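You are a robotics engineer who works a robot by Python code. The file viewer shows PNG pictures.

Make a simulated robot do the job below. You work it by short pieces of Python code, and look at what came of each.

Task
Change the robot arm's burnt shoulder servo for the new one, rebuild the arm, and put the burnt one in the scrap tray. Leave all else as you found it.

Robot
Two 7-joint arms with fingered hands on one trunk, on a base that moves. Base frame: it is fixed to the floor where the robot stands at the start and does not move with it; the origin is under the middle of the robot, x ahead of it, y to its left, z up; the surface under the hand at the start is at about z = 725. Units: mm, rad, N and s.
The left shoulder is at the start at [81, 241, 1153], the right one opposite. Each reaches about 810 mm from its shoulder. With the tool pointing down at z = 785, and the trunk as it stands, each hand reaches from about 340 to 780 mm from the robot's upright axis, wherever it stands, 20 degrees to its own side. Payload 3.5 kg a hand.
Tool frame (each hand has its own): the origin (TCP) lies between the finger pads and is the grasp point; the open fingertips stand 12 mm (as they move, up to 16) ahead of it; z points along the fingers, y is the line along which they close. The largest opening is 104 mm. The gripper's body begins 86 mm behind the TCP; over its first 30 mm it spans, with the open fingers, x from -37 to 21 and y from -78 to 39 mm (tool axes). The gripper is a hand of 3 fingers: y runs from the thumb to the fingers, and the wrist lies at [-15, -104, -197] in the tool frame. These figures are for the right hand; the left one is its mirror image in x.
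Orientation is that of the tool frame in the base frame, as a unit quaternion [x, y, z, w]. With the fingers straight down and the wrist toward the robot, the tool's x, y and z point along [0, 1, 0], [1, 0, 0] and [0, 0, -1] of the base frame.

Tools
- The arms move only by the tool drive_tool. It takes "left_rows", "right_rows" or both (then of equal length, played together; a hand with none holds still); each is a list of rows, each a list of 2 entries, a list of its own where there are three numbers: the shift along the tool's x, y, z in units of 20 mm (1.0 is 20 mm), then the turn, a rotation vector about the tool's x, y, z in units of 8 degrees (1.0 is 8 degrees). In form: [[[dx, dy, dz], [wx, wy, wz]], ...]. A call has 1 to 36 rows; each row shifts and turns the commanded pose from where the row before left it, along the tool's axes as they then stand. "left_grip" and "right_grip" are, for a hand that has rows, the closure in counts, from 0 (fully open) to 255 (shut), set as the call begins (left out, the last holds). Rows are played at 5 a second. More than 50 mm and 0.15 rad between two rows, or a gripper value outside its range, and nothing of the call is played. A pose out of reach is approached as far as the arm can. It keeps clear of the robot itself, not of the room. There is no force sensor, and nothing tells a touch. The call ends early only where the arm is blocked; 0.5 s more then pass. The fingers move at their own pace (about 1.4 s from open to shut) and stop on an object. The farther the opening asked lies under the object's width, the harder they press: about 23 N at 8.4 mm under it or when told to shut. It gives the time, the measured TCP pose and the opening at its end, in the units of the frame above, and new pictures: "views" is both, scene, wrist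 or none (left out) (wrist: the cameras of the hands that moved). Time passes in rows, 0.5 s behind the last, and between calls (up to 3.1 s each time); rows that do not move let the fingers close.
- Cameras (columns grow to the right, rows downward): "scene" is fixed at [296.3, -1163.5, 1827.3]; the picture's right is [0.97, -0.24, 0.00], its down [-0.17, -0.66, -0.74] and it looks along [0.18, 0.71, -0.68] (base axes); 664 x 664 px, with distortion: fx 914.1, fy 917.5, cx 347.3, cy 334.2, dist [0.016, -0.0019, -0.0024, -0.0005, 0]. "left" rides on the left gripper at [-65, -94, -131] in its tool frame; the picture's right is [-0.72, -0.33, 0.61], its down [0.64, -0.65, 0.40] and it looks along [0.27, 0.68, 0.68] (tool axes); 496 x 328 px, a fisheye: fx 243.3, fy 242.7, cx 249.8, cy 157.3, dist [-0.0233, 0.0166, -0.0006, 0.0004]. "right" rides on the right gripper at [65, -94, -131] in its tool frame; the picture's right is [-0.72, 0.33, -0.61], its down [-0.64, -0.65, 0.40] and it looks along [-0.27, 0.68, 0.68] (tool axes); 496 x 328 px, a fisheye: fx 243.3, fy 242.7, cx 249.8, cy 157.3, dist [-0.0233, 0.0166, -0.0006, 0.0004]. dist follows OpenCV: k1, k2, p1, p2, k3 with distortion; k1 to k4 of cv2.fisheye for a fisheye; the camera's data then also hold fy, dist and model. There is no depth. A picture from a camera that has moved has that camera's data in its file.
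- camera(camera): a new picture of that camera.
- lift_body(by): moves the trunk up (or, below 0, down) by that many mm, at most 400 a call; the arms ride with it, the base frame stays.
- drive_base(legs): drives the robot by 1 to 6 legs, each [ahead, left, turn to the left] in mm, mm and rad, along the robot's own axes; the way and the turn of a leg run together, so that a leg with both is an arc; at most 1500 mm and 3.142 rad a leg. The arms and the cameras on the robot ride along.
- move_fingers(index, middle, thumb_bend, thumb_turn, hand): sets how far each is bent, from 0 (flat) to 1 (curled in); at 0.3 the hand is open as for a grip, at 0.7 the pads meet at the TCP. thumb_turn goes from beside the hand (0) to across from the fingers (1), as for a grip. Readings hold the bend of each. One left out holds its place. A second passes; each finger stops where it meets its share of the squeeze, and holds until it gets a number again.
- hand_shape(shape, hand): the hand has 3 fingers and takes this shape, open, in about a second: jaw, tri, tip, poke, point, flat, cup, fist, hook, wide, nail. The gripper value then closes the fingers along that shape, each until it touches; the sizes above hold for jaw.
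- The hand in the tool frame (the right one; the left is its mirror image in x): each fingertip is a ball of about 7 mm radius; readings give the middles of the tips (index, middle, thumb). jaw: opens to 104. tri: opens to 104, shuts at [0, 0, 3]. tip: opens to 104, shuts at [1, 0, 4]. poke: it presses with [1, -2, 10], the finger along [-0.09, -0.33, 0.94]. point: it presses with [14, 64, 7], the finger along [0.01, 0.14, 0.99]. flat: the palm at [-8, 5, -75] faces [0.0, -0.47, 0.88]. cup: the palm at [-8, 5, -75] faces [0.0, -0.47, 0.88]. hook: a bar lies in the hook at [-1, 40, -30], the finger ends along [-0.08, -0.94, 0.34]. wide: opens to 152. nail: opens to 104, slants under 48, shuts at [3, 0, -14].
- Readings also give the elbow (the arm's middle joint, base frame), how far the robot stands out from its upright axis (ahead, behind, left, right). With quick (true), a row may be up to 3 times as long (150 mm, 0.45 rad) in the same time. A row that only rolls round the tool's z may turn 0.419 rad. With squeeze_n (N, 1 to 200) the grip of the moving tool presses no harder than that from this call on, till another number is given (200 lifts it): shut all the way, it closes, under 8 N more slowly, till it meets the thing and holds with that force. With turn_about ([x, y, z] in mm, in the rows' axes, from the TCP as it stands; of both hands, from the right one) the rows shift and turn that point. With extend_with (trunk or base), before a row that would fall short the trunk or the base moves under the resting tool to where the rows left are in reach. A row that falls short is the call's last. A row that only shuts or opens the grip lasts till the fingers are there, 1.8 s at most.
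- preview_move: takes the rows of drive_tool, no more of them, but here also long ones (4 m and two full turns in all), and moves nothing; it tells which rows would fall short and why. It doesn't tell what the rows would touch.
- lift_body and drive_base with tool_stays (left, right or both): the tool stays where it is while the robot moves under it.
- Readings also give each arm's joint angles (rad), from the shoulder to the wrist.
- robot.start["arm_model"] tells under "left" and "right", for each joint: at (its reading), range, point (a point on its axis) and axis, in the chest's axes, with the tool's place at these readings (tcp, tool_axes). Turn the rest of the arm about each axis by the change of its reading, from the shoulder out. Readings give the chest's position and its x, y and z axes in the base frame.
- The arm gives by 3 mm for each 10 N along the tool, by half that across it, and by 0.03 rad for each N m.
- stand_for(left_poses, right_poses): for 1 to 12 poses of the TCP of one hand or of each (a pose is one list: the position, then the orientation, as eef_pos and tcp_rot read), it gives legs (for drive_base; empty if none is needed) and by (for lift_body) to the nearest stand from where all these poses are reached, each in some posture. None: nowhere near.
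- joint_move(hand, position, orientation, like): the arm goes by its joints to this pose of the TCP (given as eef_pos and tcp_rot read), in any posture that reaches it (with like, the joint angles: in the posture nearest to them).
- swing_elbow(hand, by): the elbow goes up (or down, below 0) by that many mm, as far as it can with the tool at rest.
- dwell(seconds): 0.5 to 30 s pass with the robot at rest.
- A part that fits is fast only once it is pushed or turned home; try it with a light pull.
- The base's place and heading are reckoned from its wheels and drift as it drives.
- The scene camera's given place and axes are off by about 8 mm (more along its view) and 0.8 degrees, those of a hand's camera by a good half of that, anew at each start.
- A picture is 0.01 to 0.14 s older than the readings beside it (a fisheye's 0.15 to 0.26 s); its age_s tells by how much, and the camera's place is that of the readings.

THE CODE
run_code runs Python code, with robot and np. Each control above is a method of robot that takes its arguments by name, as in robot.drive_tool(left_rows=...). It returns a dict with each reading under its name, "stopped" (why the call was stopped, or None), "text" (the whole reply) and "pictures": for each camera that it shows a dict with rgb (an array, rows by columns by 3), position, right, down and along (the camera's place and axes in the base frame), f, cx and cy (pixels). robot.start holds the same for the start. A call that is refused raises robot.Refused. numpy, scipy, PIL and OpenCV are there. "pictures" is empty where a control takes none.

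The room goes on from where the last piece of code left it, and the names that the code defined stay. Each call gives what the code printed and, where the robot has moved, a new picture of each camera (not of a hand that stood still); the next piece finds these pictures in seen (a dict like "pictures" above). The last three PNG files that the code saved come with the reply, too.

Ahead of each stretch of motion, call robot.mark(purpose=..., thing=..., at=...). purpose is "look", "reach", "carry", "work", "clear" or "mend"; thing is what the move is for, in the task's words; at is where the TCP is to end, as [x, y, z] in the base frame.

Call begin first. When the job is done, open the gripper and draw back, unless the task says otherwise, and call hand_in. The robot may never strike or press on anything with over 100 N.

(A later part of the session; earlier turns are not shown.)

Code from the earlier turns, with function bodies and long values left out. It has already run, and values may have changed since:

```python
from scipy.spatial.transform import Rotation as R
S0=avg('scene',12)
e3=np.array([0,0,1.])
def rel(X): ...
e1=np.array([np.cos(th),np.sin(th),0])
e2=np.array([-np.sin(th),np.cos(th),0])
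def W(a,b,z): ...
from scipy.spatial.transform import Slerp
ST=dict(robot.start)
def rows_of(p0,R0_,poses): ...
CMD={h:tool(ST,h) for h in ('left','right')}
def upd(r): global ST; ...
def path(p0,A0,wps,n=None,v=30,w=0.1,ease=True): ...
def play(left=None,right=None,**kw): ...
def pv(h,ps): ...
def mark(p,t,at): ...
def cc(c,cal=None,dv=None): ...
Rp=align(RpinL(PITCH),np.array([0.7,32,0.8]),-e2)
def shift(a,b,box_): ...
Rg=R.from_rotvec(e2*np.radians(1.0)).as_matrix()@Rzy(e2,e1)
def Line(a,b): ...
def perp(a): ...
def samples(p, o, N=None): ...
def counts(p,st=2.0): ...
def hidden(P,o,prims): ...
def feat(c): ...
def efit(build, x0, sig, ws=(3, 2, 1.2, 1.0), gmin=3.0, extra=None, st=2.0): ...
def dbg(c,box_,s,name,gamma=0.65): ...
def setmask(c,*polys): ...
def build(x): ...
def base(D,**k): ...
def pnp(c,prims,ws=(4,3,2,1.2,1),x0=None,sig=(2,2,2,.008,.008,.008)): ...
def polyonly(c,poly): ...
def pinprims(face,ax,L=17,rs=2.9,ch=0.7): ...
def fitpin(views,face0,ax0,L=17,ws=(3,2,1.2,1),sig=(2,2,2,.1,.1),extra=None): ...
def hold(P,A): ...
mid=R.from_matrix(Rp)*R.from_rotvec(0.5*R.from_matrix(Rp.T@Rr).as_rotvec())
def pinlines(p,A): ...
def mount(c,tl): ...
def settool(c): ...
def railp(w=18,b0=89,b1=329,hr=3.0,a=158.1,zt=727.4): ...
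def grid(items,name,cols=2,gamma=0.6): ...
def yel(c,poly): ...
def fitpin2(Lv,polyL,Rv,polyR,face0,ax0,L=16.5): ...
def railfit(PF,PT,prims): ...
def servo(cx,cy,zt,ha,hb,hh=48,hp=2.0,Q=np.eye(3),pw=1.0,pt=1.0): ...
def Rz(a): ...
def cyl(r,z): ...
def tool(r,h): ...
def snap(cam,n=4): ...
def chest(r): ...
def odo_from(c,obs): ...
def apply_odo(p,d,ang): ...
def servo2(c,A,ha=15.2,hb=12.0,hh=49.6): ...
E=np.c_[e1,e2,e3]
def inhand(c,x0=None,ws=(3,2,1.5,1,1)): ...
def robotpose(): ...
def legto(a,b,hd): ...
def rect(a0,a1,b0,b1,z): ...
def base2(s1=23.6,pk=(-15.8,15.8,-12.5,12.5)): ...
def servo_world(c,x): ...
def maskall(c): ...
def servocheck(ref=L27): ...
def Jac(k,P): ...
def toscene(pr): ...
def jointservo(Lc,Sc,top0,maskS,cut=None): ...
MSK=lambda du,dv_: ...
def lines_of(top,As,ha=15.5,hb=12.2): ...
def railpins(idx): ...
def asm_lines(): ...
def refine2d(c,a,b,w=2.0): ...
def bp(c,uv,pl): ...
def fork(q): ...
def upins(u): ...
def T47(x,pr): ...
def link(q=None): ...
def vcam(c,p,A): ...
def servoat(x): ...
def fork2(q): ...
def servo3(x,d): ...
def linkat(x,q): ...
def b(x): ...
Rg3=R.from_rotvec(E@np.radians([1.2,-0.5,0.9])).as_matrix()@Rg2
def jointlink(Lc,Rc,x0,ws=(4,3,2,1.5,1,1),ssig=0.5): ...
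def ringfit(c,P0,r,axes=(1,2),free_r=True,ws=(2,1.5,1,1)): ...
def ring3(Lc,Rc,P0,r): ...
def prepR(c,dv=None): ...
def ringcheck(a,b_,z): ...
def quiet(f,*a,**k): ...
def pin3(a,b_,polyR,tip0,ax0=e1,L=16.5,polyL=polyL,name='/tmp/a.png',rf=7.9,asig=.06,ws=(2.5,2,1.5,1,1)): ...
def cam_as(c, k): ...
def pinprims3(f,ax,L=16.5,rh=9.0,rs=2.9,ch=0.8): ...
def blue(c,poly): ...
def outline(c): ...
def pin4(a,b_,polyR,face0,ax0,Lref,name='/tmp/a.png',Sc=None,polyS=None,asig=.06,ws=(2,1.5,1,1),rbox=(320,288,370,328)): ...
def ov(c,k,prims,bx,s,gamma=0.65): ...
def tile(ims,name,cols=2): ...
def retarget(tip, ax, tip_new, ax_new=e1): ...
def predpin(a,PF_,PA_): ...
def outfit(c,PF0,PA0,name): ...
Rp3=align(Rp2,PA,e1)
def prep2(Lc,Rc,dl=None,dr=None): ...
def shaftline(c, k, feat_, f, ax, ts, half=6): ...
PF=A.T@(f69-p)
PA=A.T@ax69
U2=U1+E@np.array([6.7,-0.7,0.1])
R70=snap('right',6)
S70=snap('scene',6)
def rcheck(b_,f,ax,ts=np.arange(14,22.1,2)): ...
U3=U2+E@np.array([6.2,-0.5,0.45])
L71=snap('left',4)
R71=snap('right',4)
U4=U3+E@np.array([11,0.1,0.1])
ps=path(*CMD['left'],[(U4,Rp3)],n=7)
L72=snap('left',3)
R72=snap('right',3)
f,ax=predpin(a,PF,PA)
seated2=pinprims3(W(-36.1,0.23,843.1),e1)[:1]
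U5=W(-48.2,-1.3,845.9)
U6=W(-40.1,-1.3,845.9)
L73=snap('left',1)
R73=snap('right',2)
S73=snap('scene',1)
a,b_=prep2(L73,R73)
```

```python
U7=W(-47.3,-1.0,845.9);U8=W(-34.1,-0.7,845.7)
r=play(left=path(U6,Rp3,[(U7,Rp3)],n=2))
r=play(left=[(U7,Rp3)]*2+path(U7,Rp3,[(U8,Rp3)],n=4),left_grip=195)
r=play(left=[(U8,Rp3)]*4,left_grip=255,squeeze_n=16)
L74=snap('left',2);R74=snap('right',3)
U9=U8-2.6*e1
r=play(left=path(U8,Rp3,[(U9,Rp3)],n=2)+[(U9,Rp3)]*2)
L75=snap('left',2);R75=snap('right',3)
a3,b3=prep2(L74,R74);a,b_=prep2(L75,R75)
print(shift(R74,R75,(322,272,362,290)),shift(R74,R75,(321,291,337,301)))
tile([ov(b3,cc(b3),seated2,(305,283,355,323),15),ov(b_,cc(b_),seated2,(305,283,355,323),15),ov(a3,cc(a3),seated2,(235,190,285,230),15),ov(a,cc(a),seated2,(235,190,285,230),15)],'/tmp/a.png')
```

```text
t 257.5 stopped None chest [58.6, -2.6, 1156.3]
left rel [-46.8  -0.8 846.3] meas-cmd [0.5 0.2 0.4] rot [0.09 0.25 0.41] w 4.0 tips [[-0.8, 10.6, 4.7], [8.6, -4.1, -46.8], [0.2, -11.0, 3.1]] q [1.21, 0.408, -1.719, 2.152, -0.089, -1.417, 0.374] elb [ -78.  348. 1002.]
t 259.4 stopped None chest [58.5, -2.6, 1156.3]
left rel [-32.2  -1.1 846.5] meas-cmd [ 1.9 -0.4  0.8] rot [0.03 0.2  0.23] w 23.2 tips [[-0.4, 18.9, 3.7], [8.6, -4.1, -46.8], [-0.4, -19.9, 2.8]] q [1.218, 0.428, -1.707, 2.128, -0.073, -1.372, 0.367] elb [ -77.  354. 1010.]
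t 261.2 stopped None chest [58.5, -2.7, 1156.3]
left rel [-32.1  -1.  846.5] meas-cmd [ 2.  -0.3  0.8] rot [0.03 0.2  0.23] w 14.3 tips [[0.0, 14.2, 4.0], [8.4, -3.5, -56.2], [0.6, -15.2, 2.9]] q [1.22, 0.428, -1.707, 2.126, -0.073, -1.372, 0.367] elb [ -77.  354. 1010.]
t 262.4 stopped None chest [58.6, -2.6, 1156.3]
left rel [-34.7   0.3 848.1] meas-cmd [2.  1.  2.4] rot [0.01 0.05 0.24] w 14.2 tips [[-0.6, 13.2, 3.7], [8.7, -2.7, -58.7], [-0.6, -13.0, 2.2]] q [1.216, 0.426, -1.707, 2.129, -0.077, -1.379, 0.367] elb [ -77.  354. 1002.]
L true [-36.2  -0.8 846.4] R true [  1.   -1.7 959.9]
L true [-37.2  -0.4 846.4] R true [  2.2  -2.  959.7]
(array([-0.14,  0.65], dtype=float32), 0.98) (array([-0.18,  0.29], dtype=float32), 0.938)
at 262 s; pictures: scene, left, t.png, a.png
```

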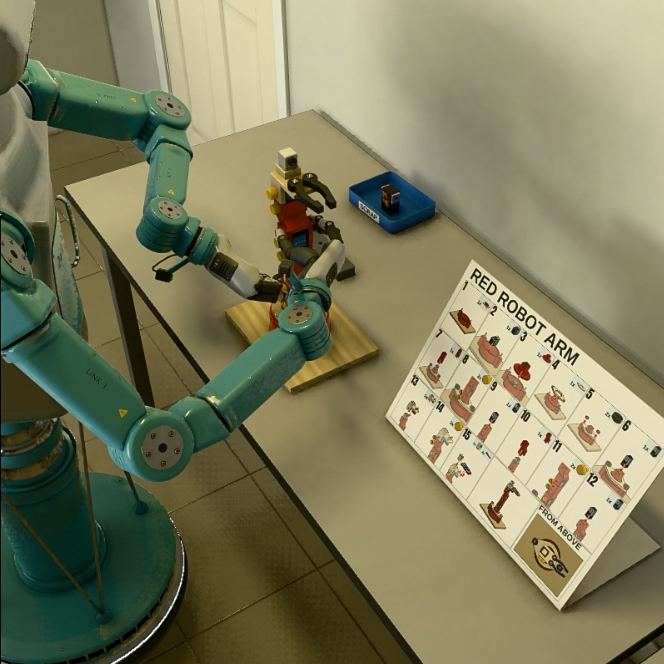

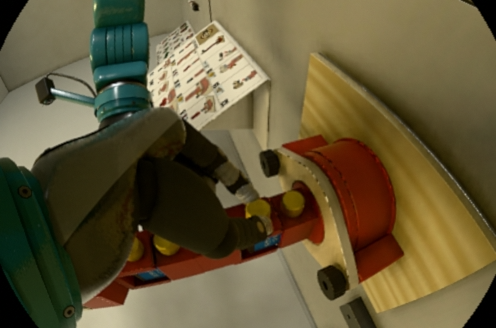

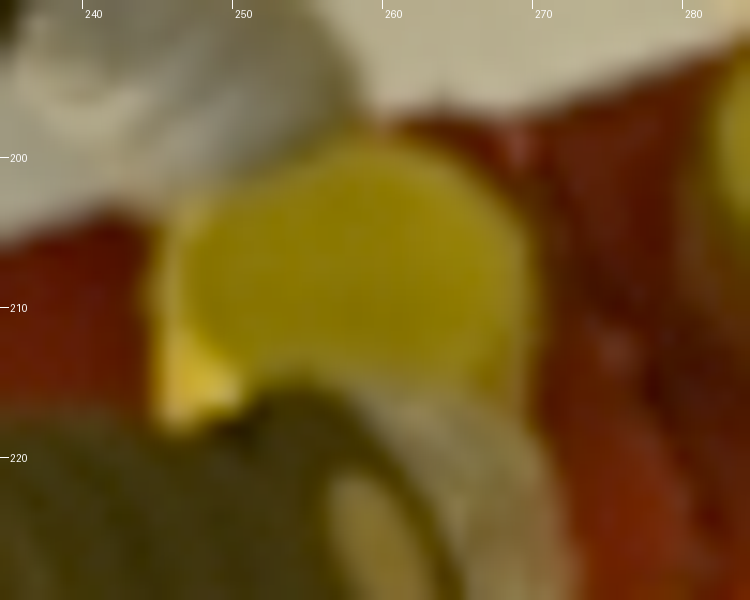

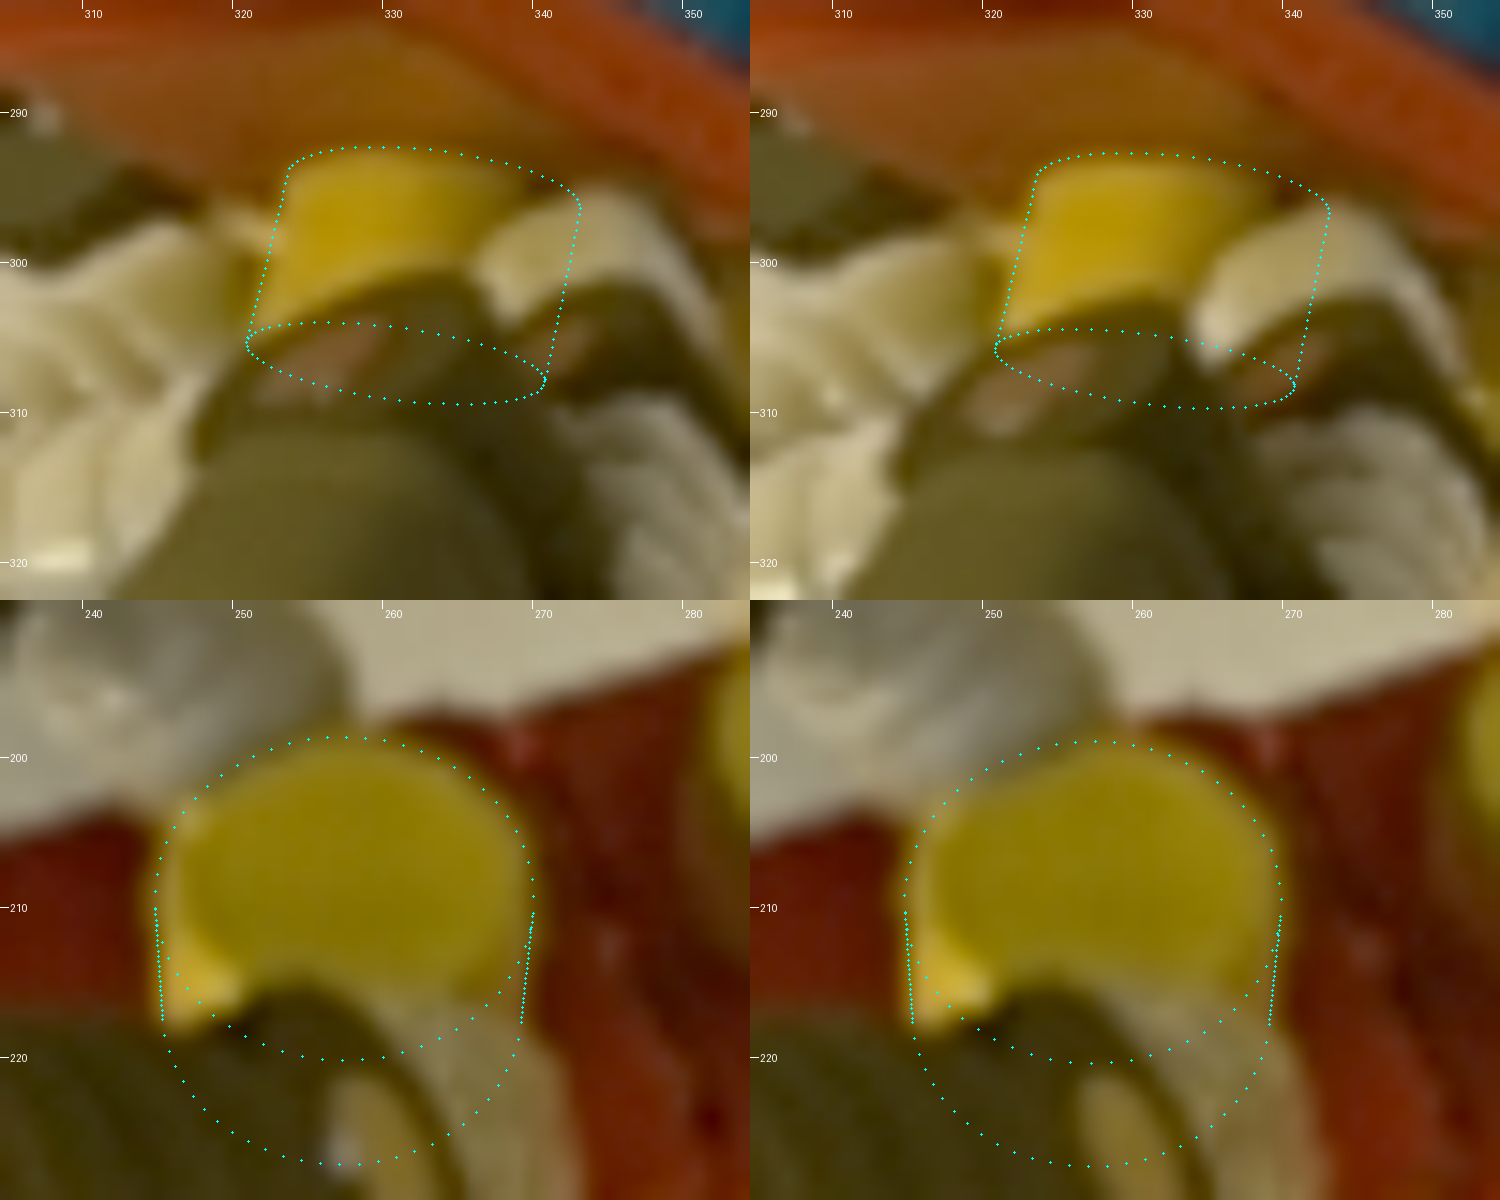

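```python
LEND=W(-135,45,885)
mark('clear','upper shoulder pin',LEND)
Un=U8-0.6*e1
ps=[(Un,Rp3)]*2+[(Un-5*e1,Rp3),(Un-15*e1,Rp3)]+path(Un-15*e1,Rp3,[(W(-85,10,858),Rp),(LEND,Rp)],n=9)
pv('left',ps)
HN=CMD['right'][0]+1.8*e3
psR=[CMD['right']]*4+path(*CMD['right'],[(HN,Rg3)],n=3)
r=play(left=ps+[ps[-1]],right=psR,left_grip=150)
L76=snap('left',4);R76=snap('right',4)
REND=W(-55,-150,985)
psR=[(HN,Rg3)]*4+path(HN,Rg3,[(HN-45*e2,Rg3),(REND,Rg)],n=12)
pv('right',psR)
grid([(L76,(40,150,360,328),3,[]),(R76,(130,100,400,328),3,[])],'/tmp/a.png')
```

```text
left hand would fall short: row 11, 12, 13 (row 11: the arm would meet the robot's body; short by 14.0 mm and 0.0 rad; the last pose is in reach with the trunk moved by 100.0 mm; with extend_with the robot looks for a place from which the rows are in reach)
left fingertips at the last pose, as now bent (base frame): [[370.0, 14.0, 883.0], [327.0, 18.0, 931.0], [362.0, 39.0, 885.0]]
t 264.8 stopped None chest [58.6, -2.6, 1156.6]
left rel [-113.9   25.7  873.8] meas-cmd [ 21.1 -19.3 -11.2] rot [ 0.11 -0.12  0.21] w 42.8 tips [[0.2, 29.2, 3.9], [8.3, -4.1, -46.7], [-0.1, -28.7, 2.8]] q [1.203, 0.431, -1.738, 2.417, -0.051, -1.578, 0.361] elb [ -80.  357. 1001.]
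right rel [  4.9  -5.5 961.5] meas-cmd [ 0.2  1.1 -1.8] rot [-0.08  0.16 -0.27] w 38.7 tips [[6.1, 27.2, 3.9], [-11.2, 28.1, 4.4], [-0.1, -30.5, 2.9]] q [0.667, 0.363, -0.623, 1.546, 1.976, -0.691, 0.265] elb [-379. -252.  915.]
every row is in reach
right fingertips at the last pose, as now bent (base frame): [[526.0, -120.0, 989.0], [526.0, -119.0, 972.0], [472.0, -139.0, 984.0]]
at 265 s; pictures: scene, left, t.png, a.png
```

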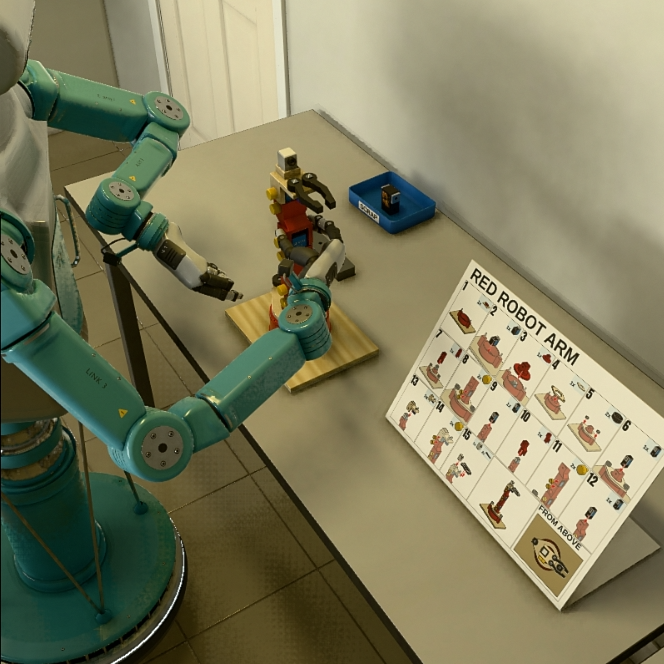

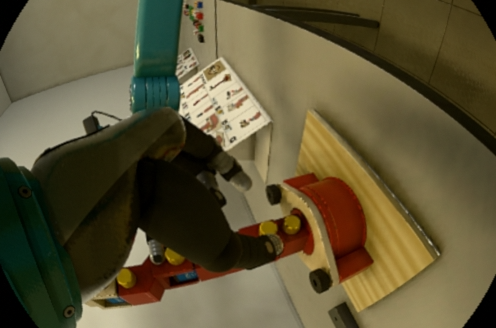

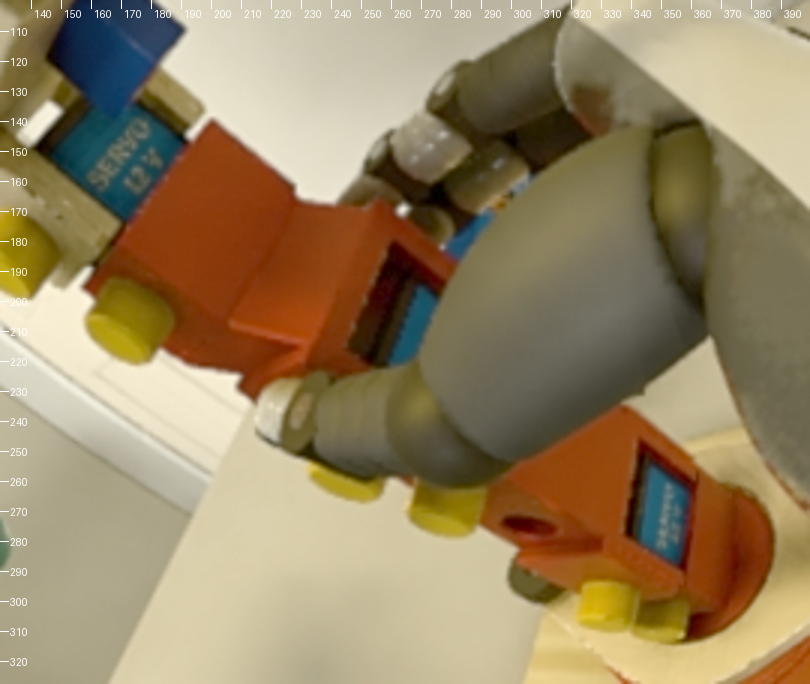

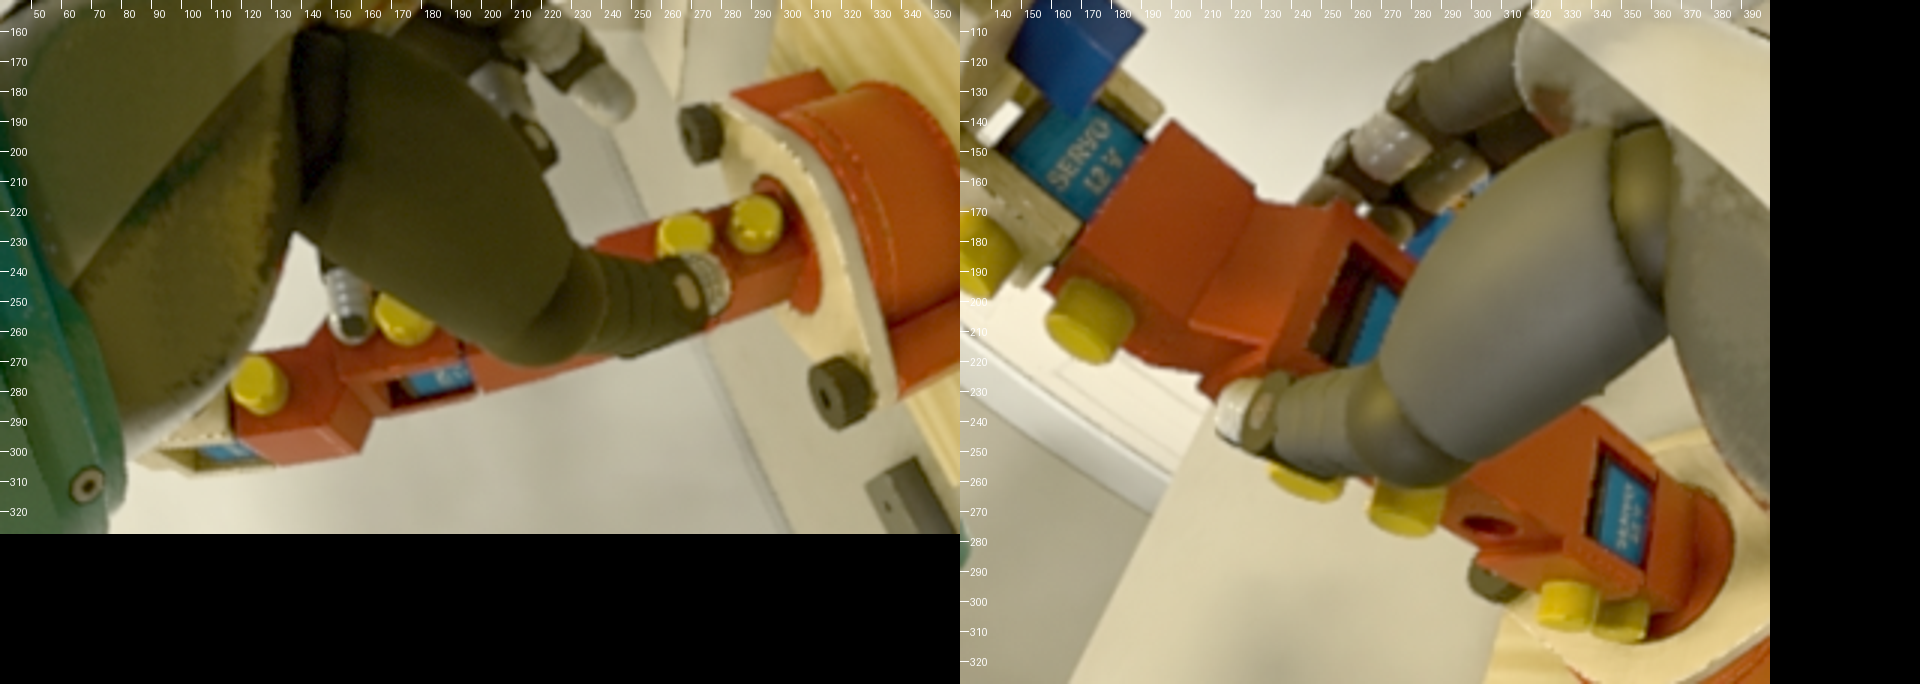

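```python
CMD['left']=tool(ST,'left')
LEND=W(-85,165,905);Rl=Slerp([0,1],R.from_matrix(np.array([Rp,mid.as_matrix()])))(0.6).as_matrix()
psL=path(*CMD['left'],[(LEND,Rl)],n=16)
txt=robot.preview_move(left_rows=rows_of(*CMD['left'],psL),right_rows=rows_of(*CMD['right'],psR))['text'];print(txt)
if 'fall short' not in txt:
    mark('clear','robot arm',REND)
    r=play(left=psL+[psL[-1]],right=psR+[psR[-1]],right_grip=80,left_grip=80)
    r=upd(robot.dwell(seconds=1.0))
    L77=snap('left',4);R77=snap('right',4);S77=snap('scene',6)
    grid([(S0,(230,140,400,400),3.5,[]),(S77,(230,140,400,400),3.5,[])],'/tmp/a.png')
```

```text
left hand would fall short: row 5, 6, 7, 8, 9, 10, 11, 12, 13, 14, 15 (row 5: joint 4 at its end (1 is at the shoulder); short by 10.0 mm and 0.035 rad; the last pose is in reach with the trunk moved by 100.0 mm; with extend_with the robot looks for a place from which the rows are in reach)
left fingertips at the last pose, as now bent (base frame): [[392.0, 135.0, 909.0], [351.0, 162.0, 947.0], [356.0, 177.0, 892.0]]
right fingertips at the last pose, as now bent (base frame): [[526.0, -120.0, 989.0], [526.0, -119.0, 972.0], [472.0, -139.0, 984.0]]
at 265 s; pictures: scene
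```

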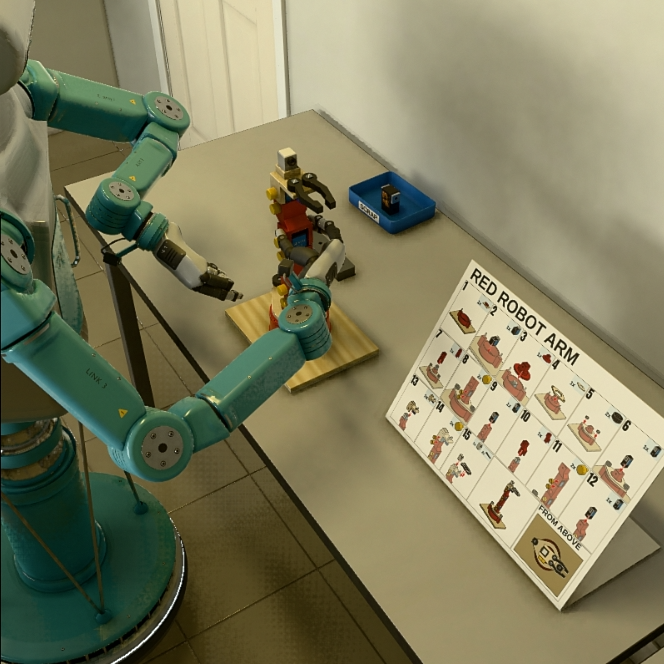

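```python
LEND=W(-25,185,880)
psL=path(*CMD['left'],[(W(-88,85,868),Slerp([0,1],R.from_matrix(np.array([Rp,mid.as_matrix()])))(0.35).as_matrix()),(LEND,mid.as_matrix())],n=16)
txt=robot.preview_move(left_rows=rows_of(*CMD['left'],psL),right_rows=rows_of(*CMD['right'],psR))['text'];print(txt)
print([rel(p).tolist() for p,_ in psL[::2]])
if 'fall short' not in txt:
    mark('clear','robot arm',REND)
    r=play(left=psL+[psL[-1]],right=psR+[psR[-1]],right_grip=80,left_grip=110)
    r=upd(robot.dwell(seconds=1.0))
    L77=snap('left',4);R77=snap('right',4);S77=snap('scene',6)
    grid([(S0,(230,140,400,400),3.5,[]),(S77,(230,140,400,400),3.5,[])],'/tmp/a.png')
```

```text
left hand would fall short: row 6, 7, 8, 9, 10, 12 (row 6: joint 4 at its end (1 is at the shoulder); short by 11.0 mm and 0.052 rad; another posture of the arm reaches the last pose; with extend_with the robot looks for a place from which the rows are in reach)
left fingertips at the last pose, as now bent (base frame): [[447.0, 181.0, 887.0], [405.0, 209.0, 921.0], [400.0, 207.0, 865.0]]
right fingertips at the last pose, as now bent (base frame): [[526.0, -120.0, 989.0], [526.0, -119.0, 972.0], [472.0, -139.0, 984.0]]
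[[-112.4, 29.7, 873.1], [-104.2, 49.7, 870.3], [-92.7, 75.2, 868.2], [-80.5, 99.9, 868.2], [-67.0, 123.9, 869.4], [-52.3, 147.2, 872.0], [-36.8, 169.3, 876.0], [-26.9, 182.5, 879.3]]
at 265 s; pictures: scene
```

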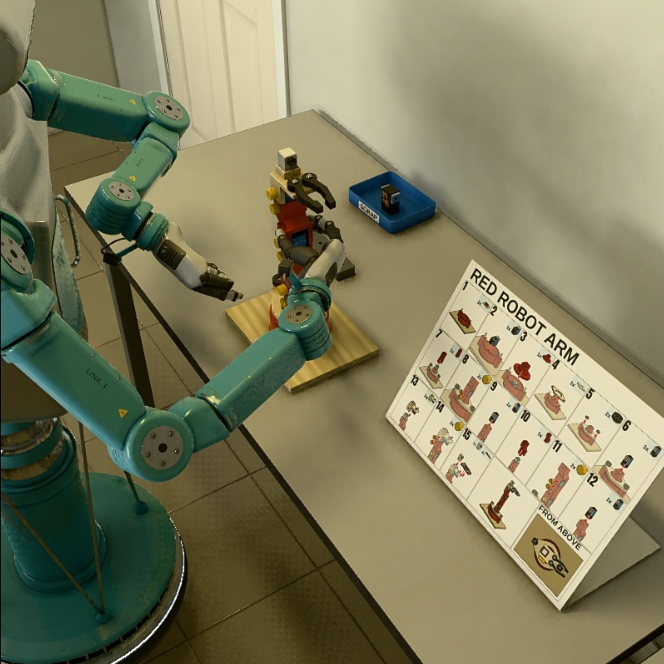

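```python
LEND=W(15,195,862)
psL=path(*CMD['left'],[(W(-72,85,852),Slerp([0,1],R.from_matrix(np.array([Rp,mid.as_matrix()])))(0.3).as_matrix()),(LEND,mid.as_matrix())],n=16)
txt=robot.preview_move(left_rows=rows_of(*CMD['left'],psL),right_rows=rows_of(*CMD['right'],psR))['text'];print(txt)
print([rel(p).tolist() for p,_ in psL[::2]])
mark('clear','robot arm',REND)
if 'fall short' not in txt: r=play(left=psL+[psL[-1]],right=psR+[psR[-1]],right_grip=80,left_grip=130)
else: r=play(right=psR+[psR[-1]],right_grip=80)
r=upd(robot.dwell(seconds=1.0))
L77=snap('left',4);R77=snap('right',4);S77=snap('scene',6)
grid([(S0,(230,140,400,400),3.5,[]),(S77,(230,140,400,400),3.5,[])],'/tmp/a.png')
```

```text
every row is in reach
left fingertips at the last pose, as now bent (base frame): [[482.0, 203.0, 869.0], [439.0, 232.0, 903.0], [435.0, 229.0, 847.0]]
right fingertips at the last pose, as now bent (base frame): [[526.0, -120.0, 989.0], [526.0, -119.0, 972.0], [472.0, -139.0, 984.0]]
[[-110.6, 30.5, 871.5], [-94.0, 54.4, 860.1], [-73.3, 83.3, 852.0], [-53.4, 109.8, 852.1], [-34.0, 135.1, 852.7], [-15.2, 159.0, 854.6], [2.5, 180.5, 858.1], [13.1, 192.8, 861.3]]
t 268.6 stopped None chest [58.5, -2.6, 1156.8]
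left rel [ 14.7 194.5 861. ] meas-cmd [-0.3 -0.5 -1. ] rot [ 0.24  0.03 -0.32] w 49.4 tips [[-0.3, 31.9, 4.1], [8.3, -4.1, -46.7], [0.2, -33.1, 3.4]] q [1.031, 1.318, -1.443, 2.349, -0.028, -0.667, 1.229] elb [-174.  583. 1089.]
right rel [ -54.2 -149.9  984.5] meas-cmd [ 0.8  0.1 -0.5] rot [-0.04  0.17 -0.1 ] w 72.7 tips [[6.5, 42.8, 4.1], [-10.6, 43.6, 4.6], [-0.3, -43.5, 2.7]] q [0.581, 0.675, -0.391, 1.611, 2.185, -0.939, 0.25] elb [-438. -325.  943.]
at 270 s; pictures: scene, right, left, t.png, a.png
```

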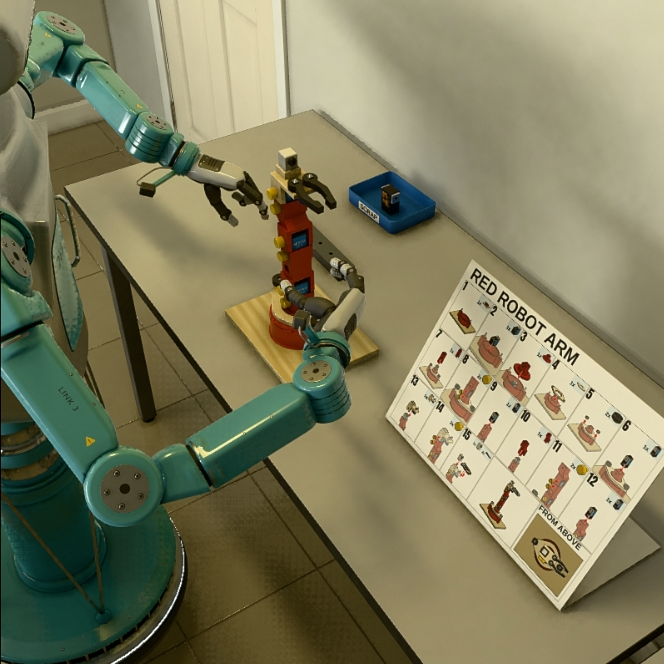

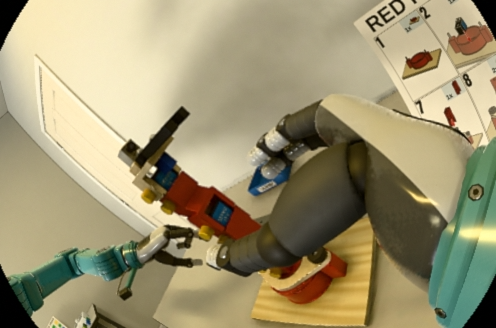

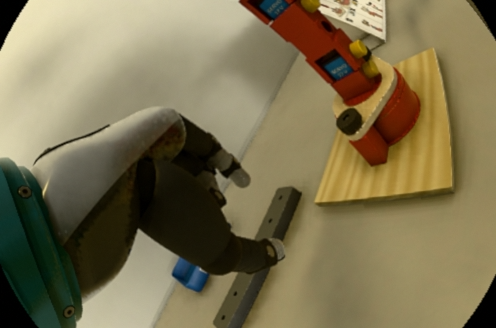

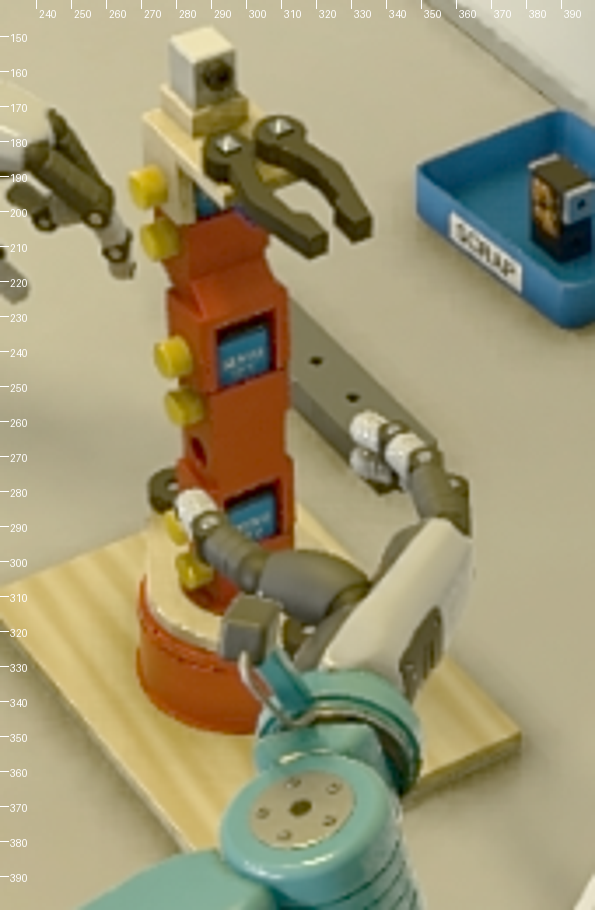

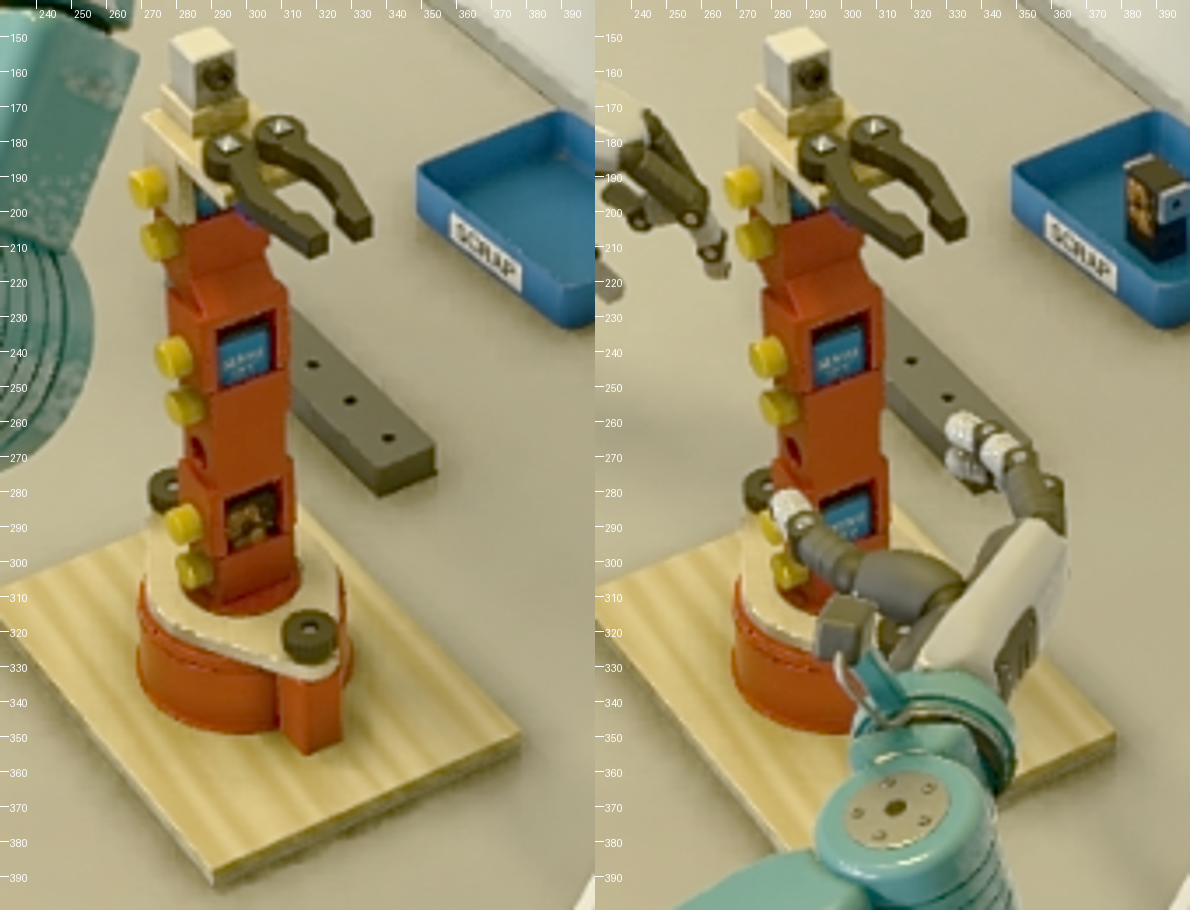

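```python
for nm,bx in (('arm top',(268,146,338,215)),('elbow',(272,228,312,264)),('board left',(224,296,275,345)),('board right',(355,335,382,362)),('rail',(313,236,332,258)),('tray',(346,180,378,225)),('sheet',(430,270,640,560))):
    print(nm,shift(S0,S77,bx))
grid([(L77,(290,0,430,140),6,[]),(R77,(100,90,300,290),4.2,[]),(S0,(0,0,664,664),1.26,[]),(S77,(0,0,664,664),1.26,[])],'/tmp/a.png')
```

```text
arm top (array([-0.1 ,  0.03], dtype=float32), 0.995)
elbow (array([-0.06, -0.  ], dtype=float32), 0.988)
board left (array([0.04, 0.01], dtype=float32), 0.998)
board right (array([-0.  ,  0.03], dtype=float32), 0.993)
rail (array([ 0.95, -0.99], dtype=float32), 0.983)
tray (array([ 0.01, -0.  ], dtype=float32), 0.997)
sheet (array([0.01, 0.01], dtype=float32), 0.969)
at 270 s; pictures: t.png, a.png
```

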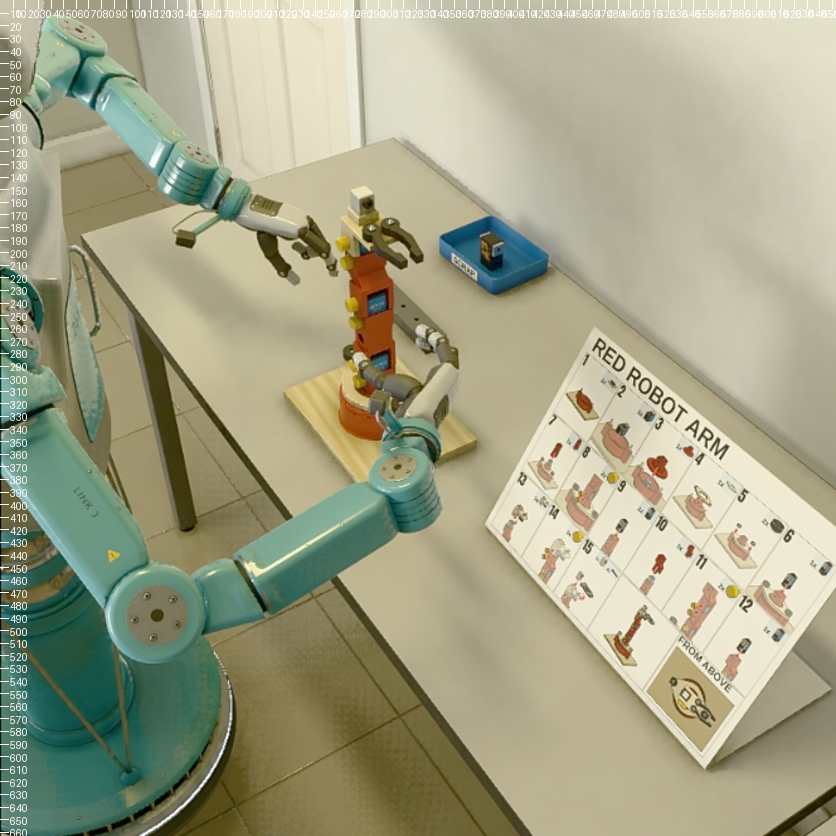

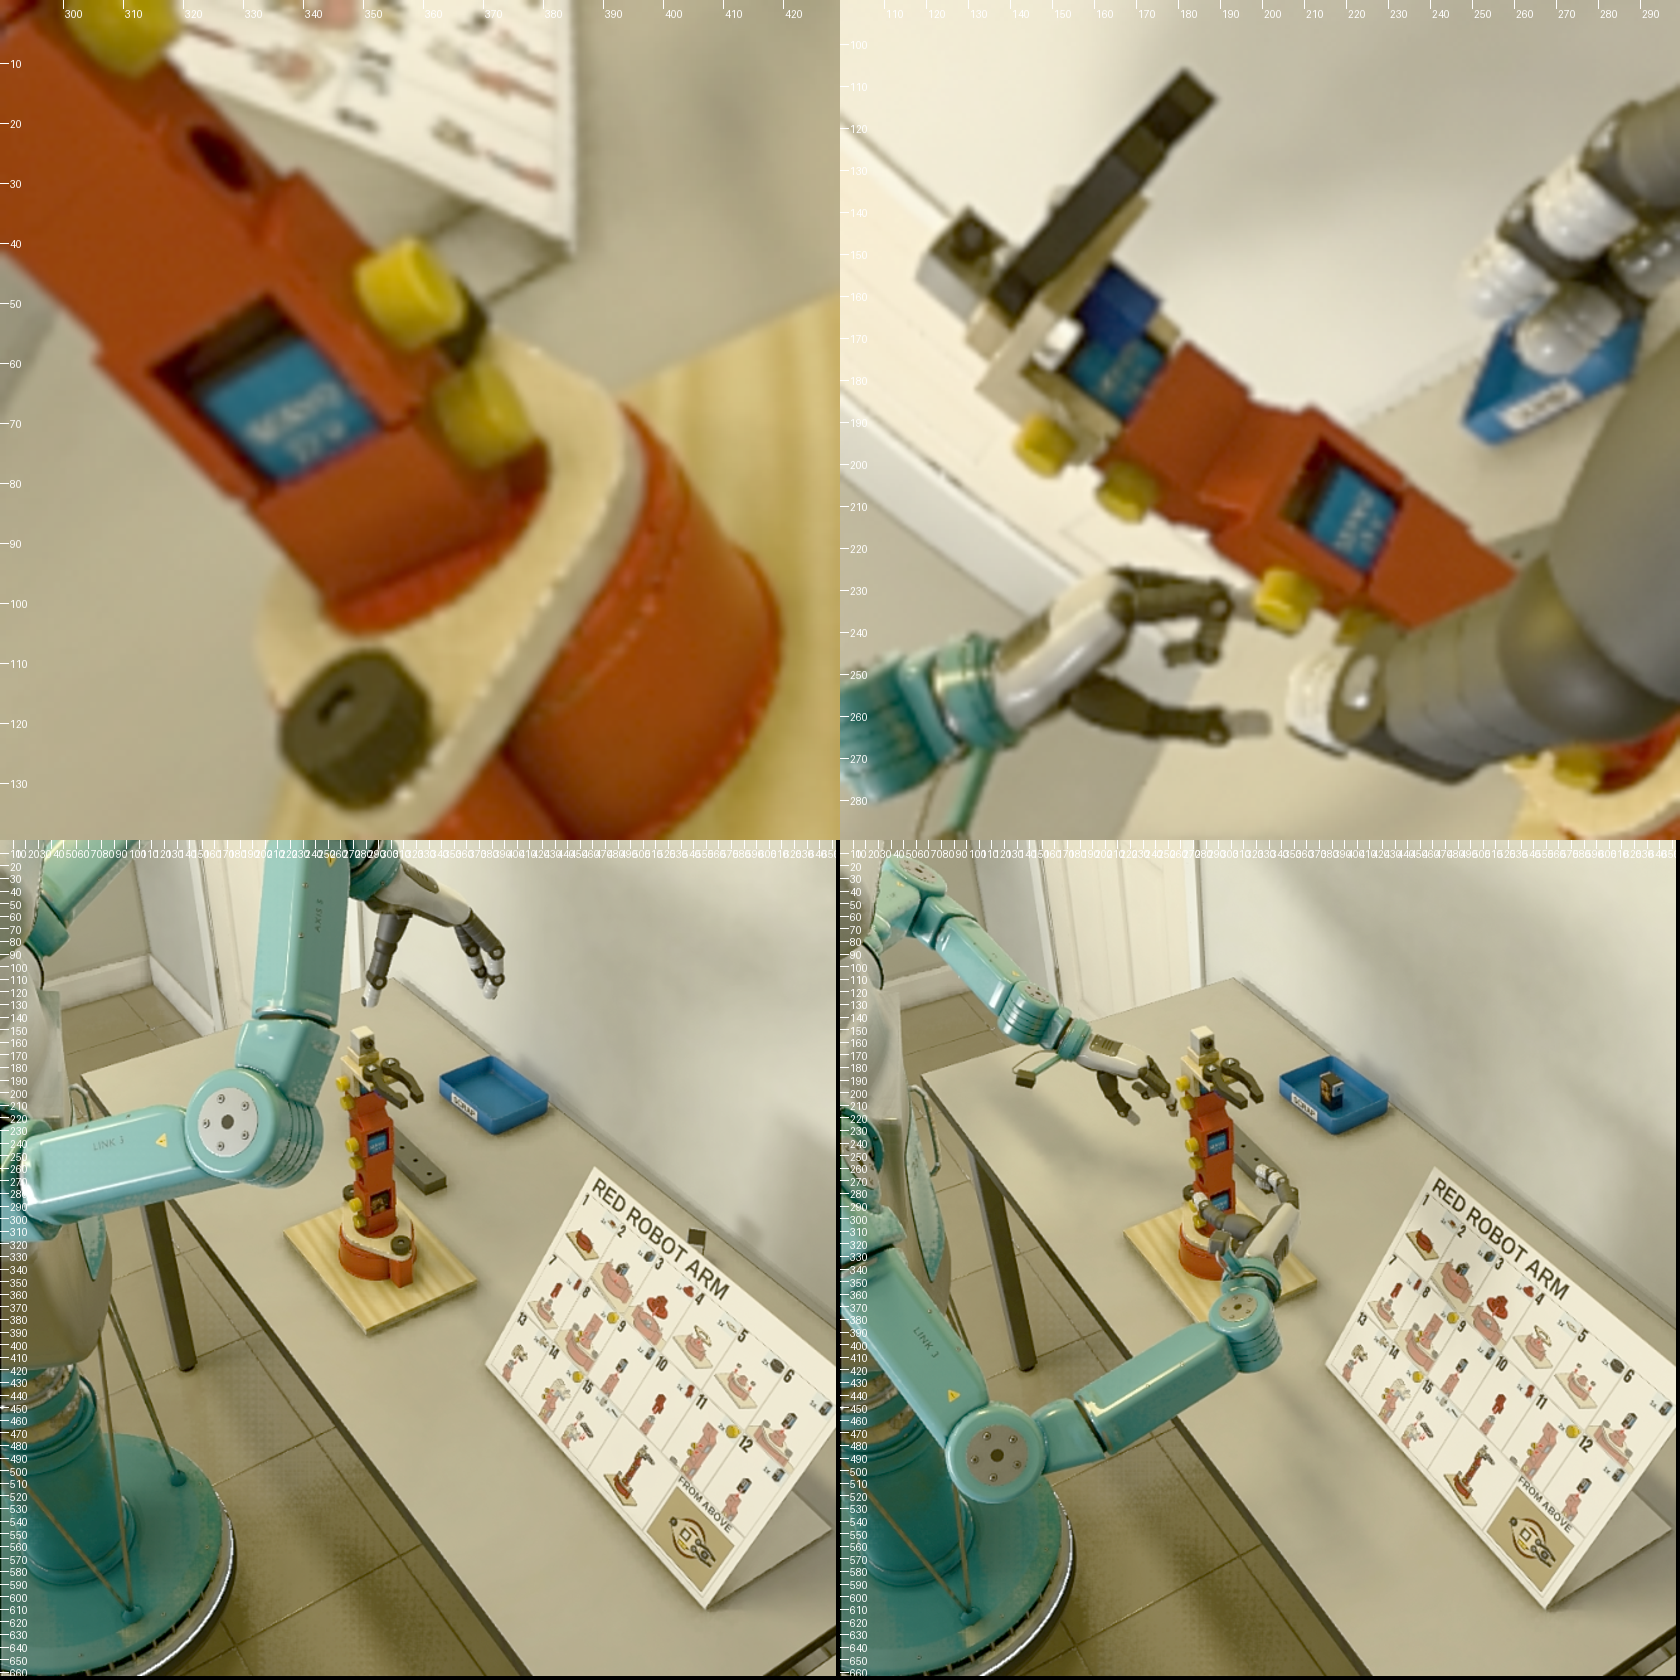

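Request:
hand_in()

```text
Handed in.
```

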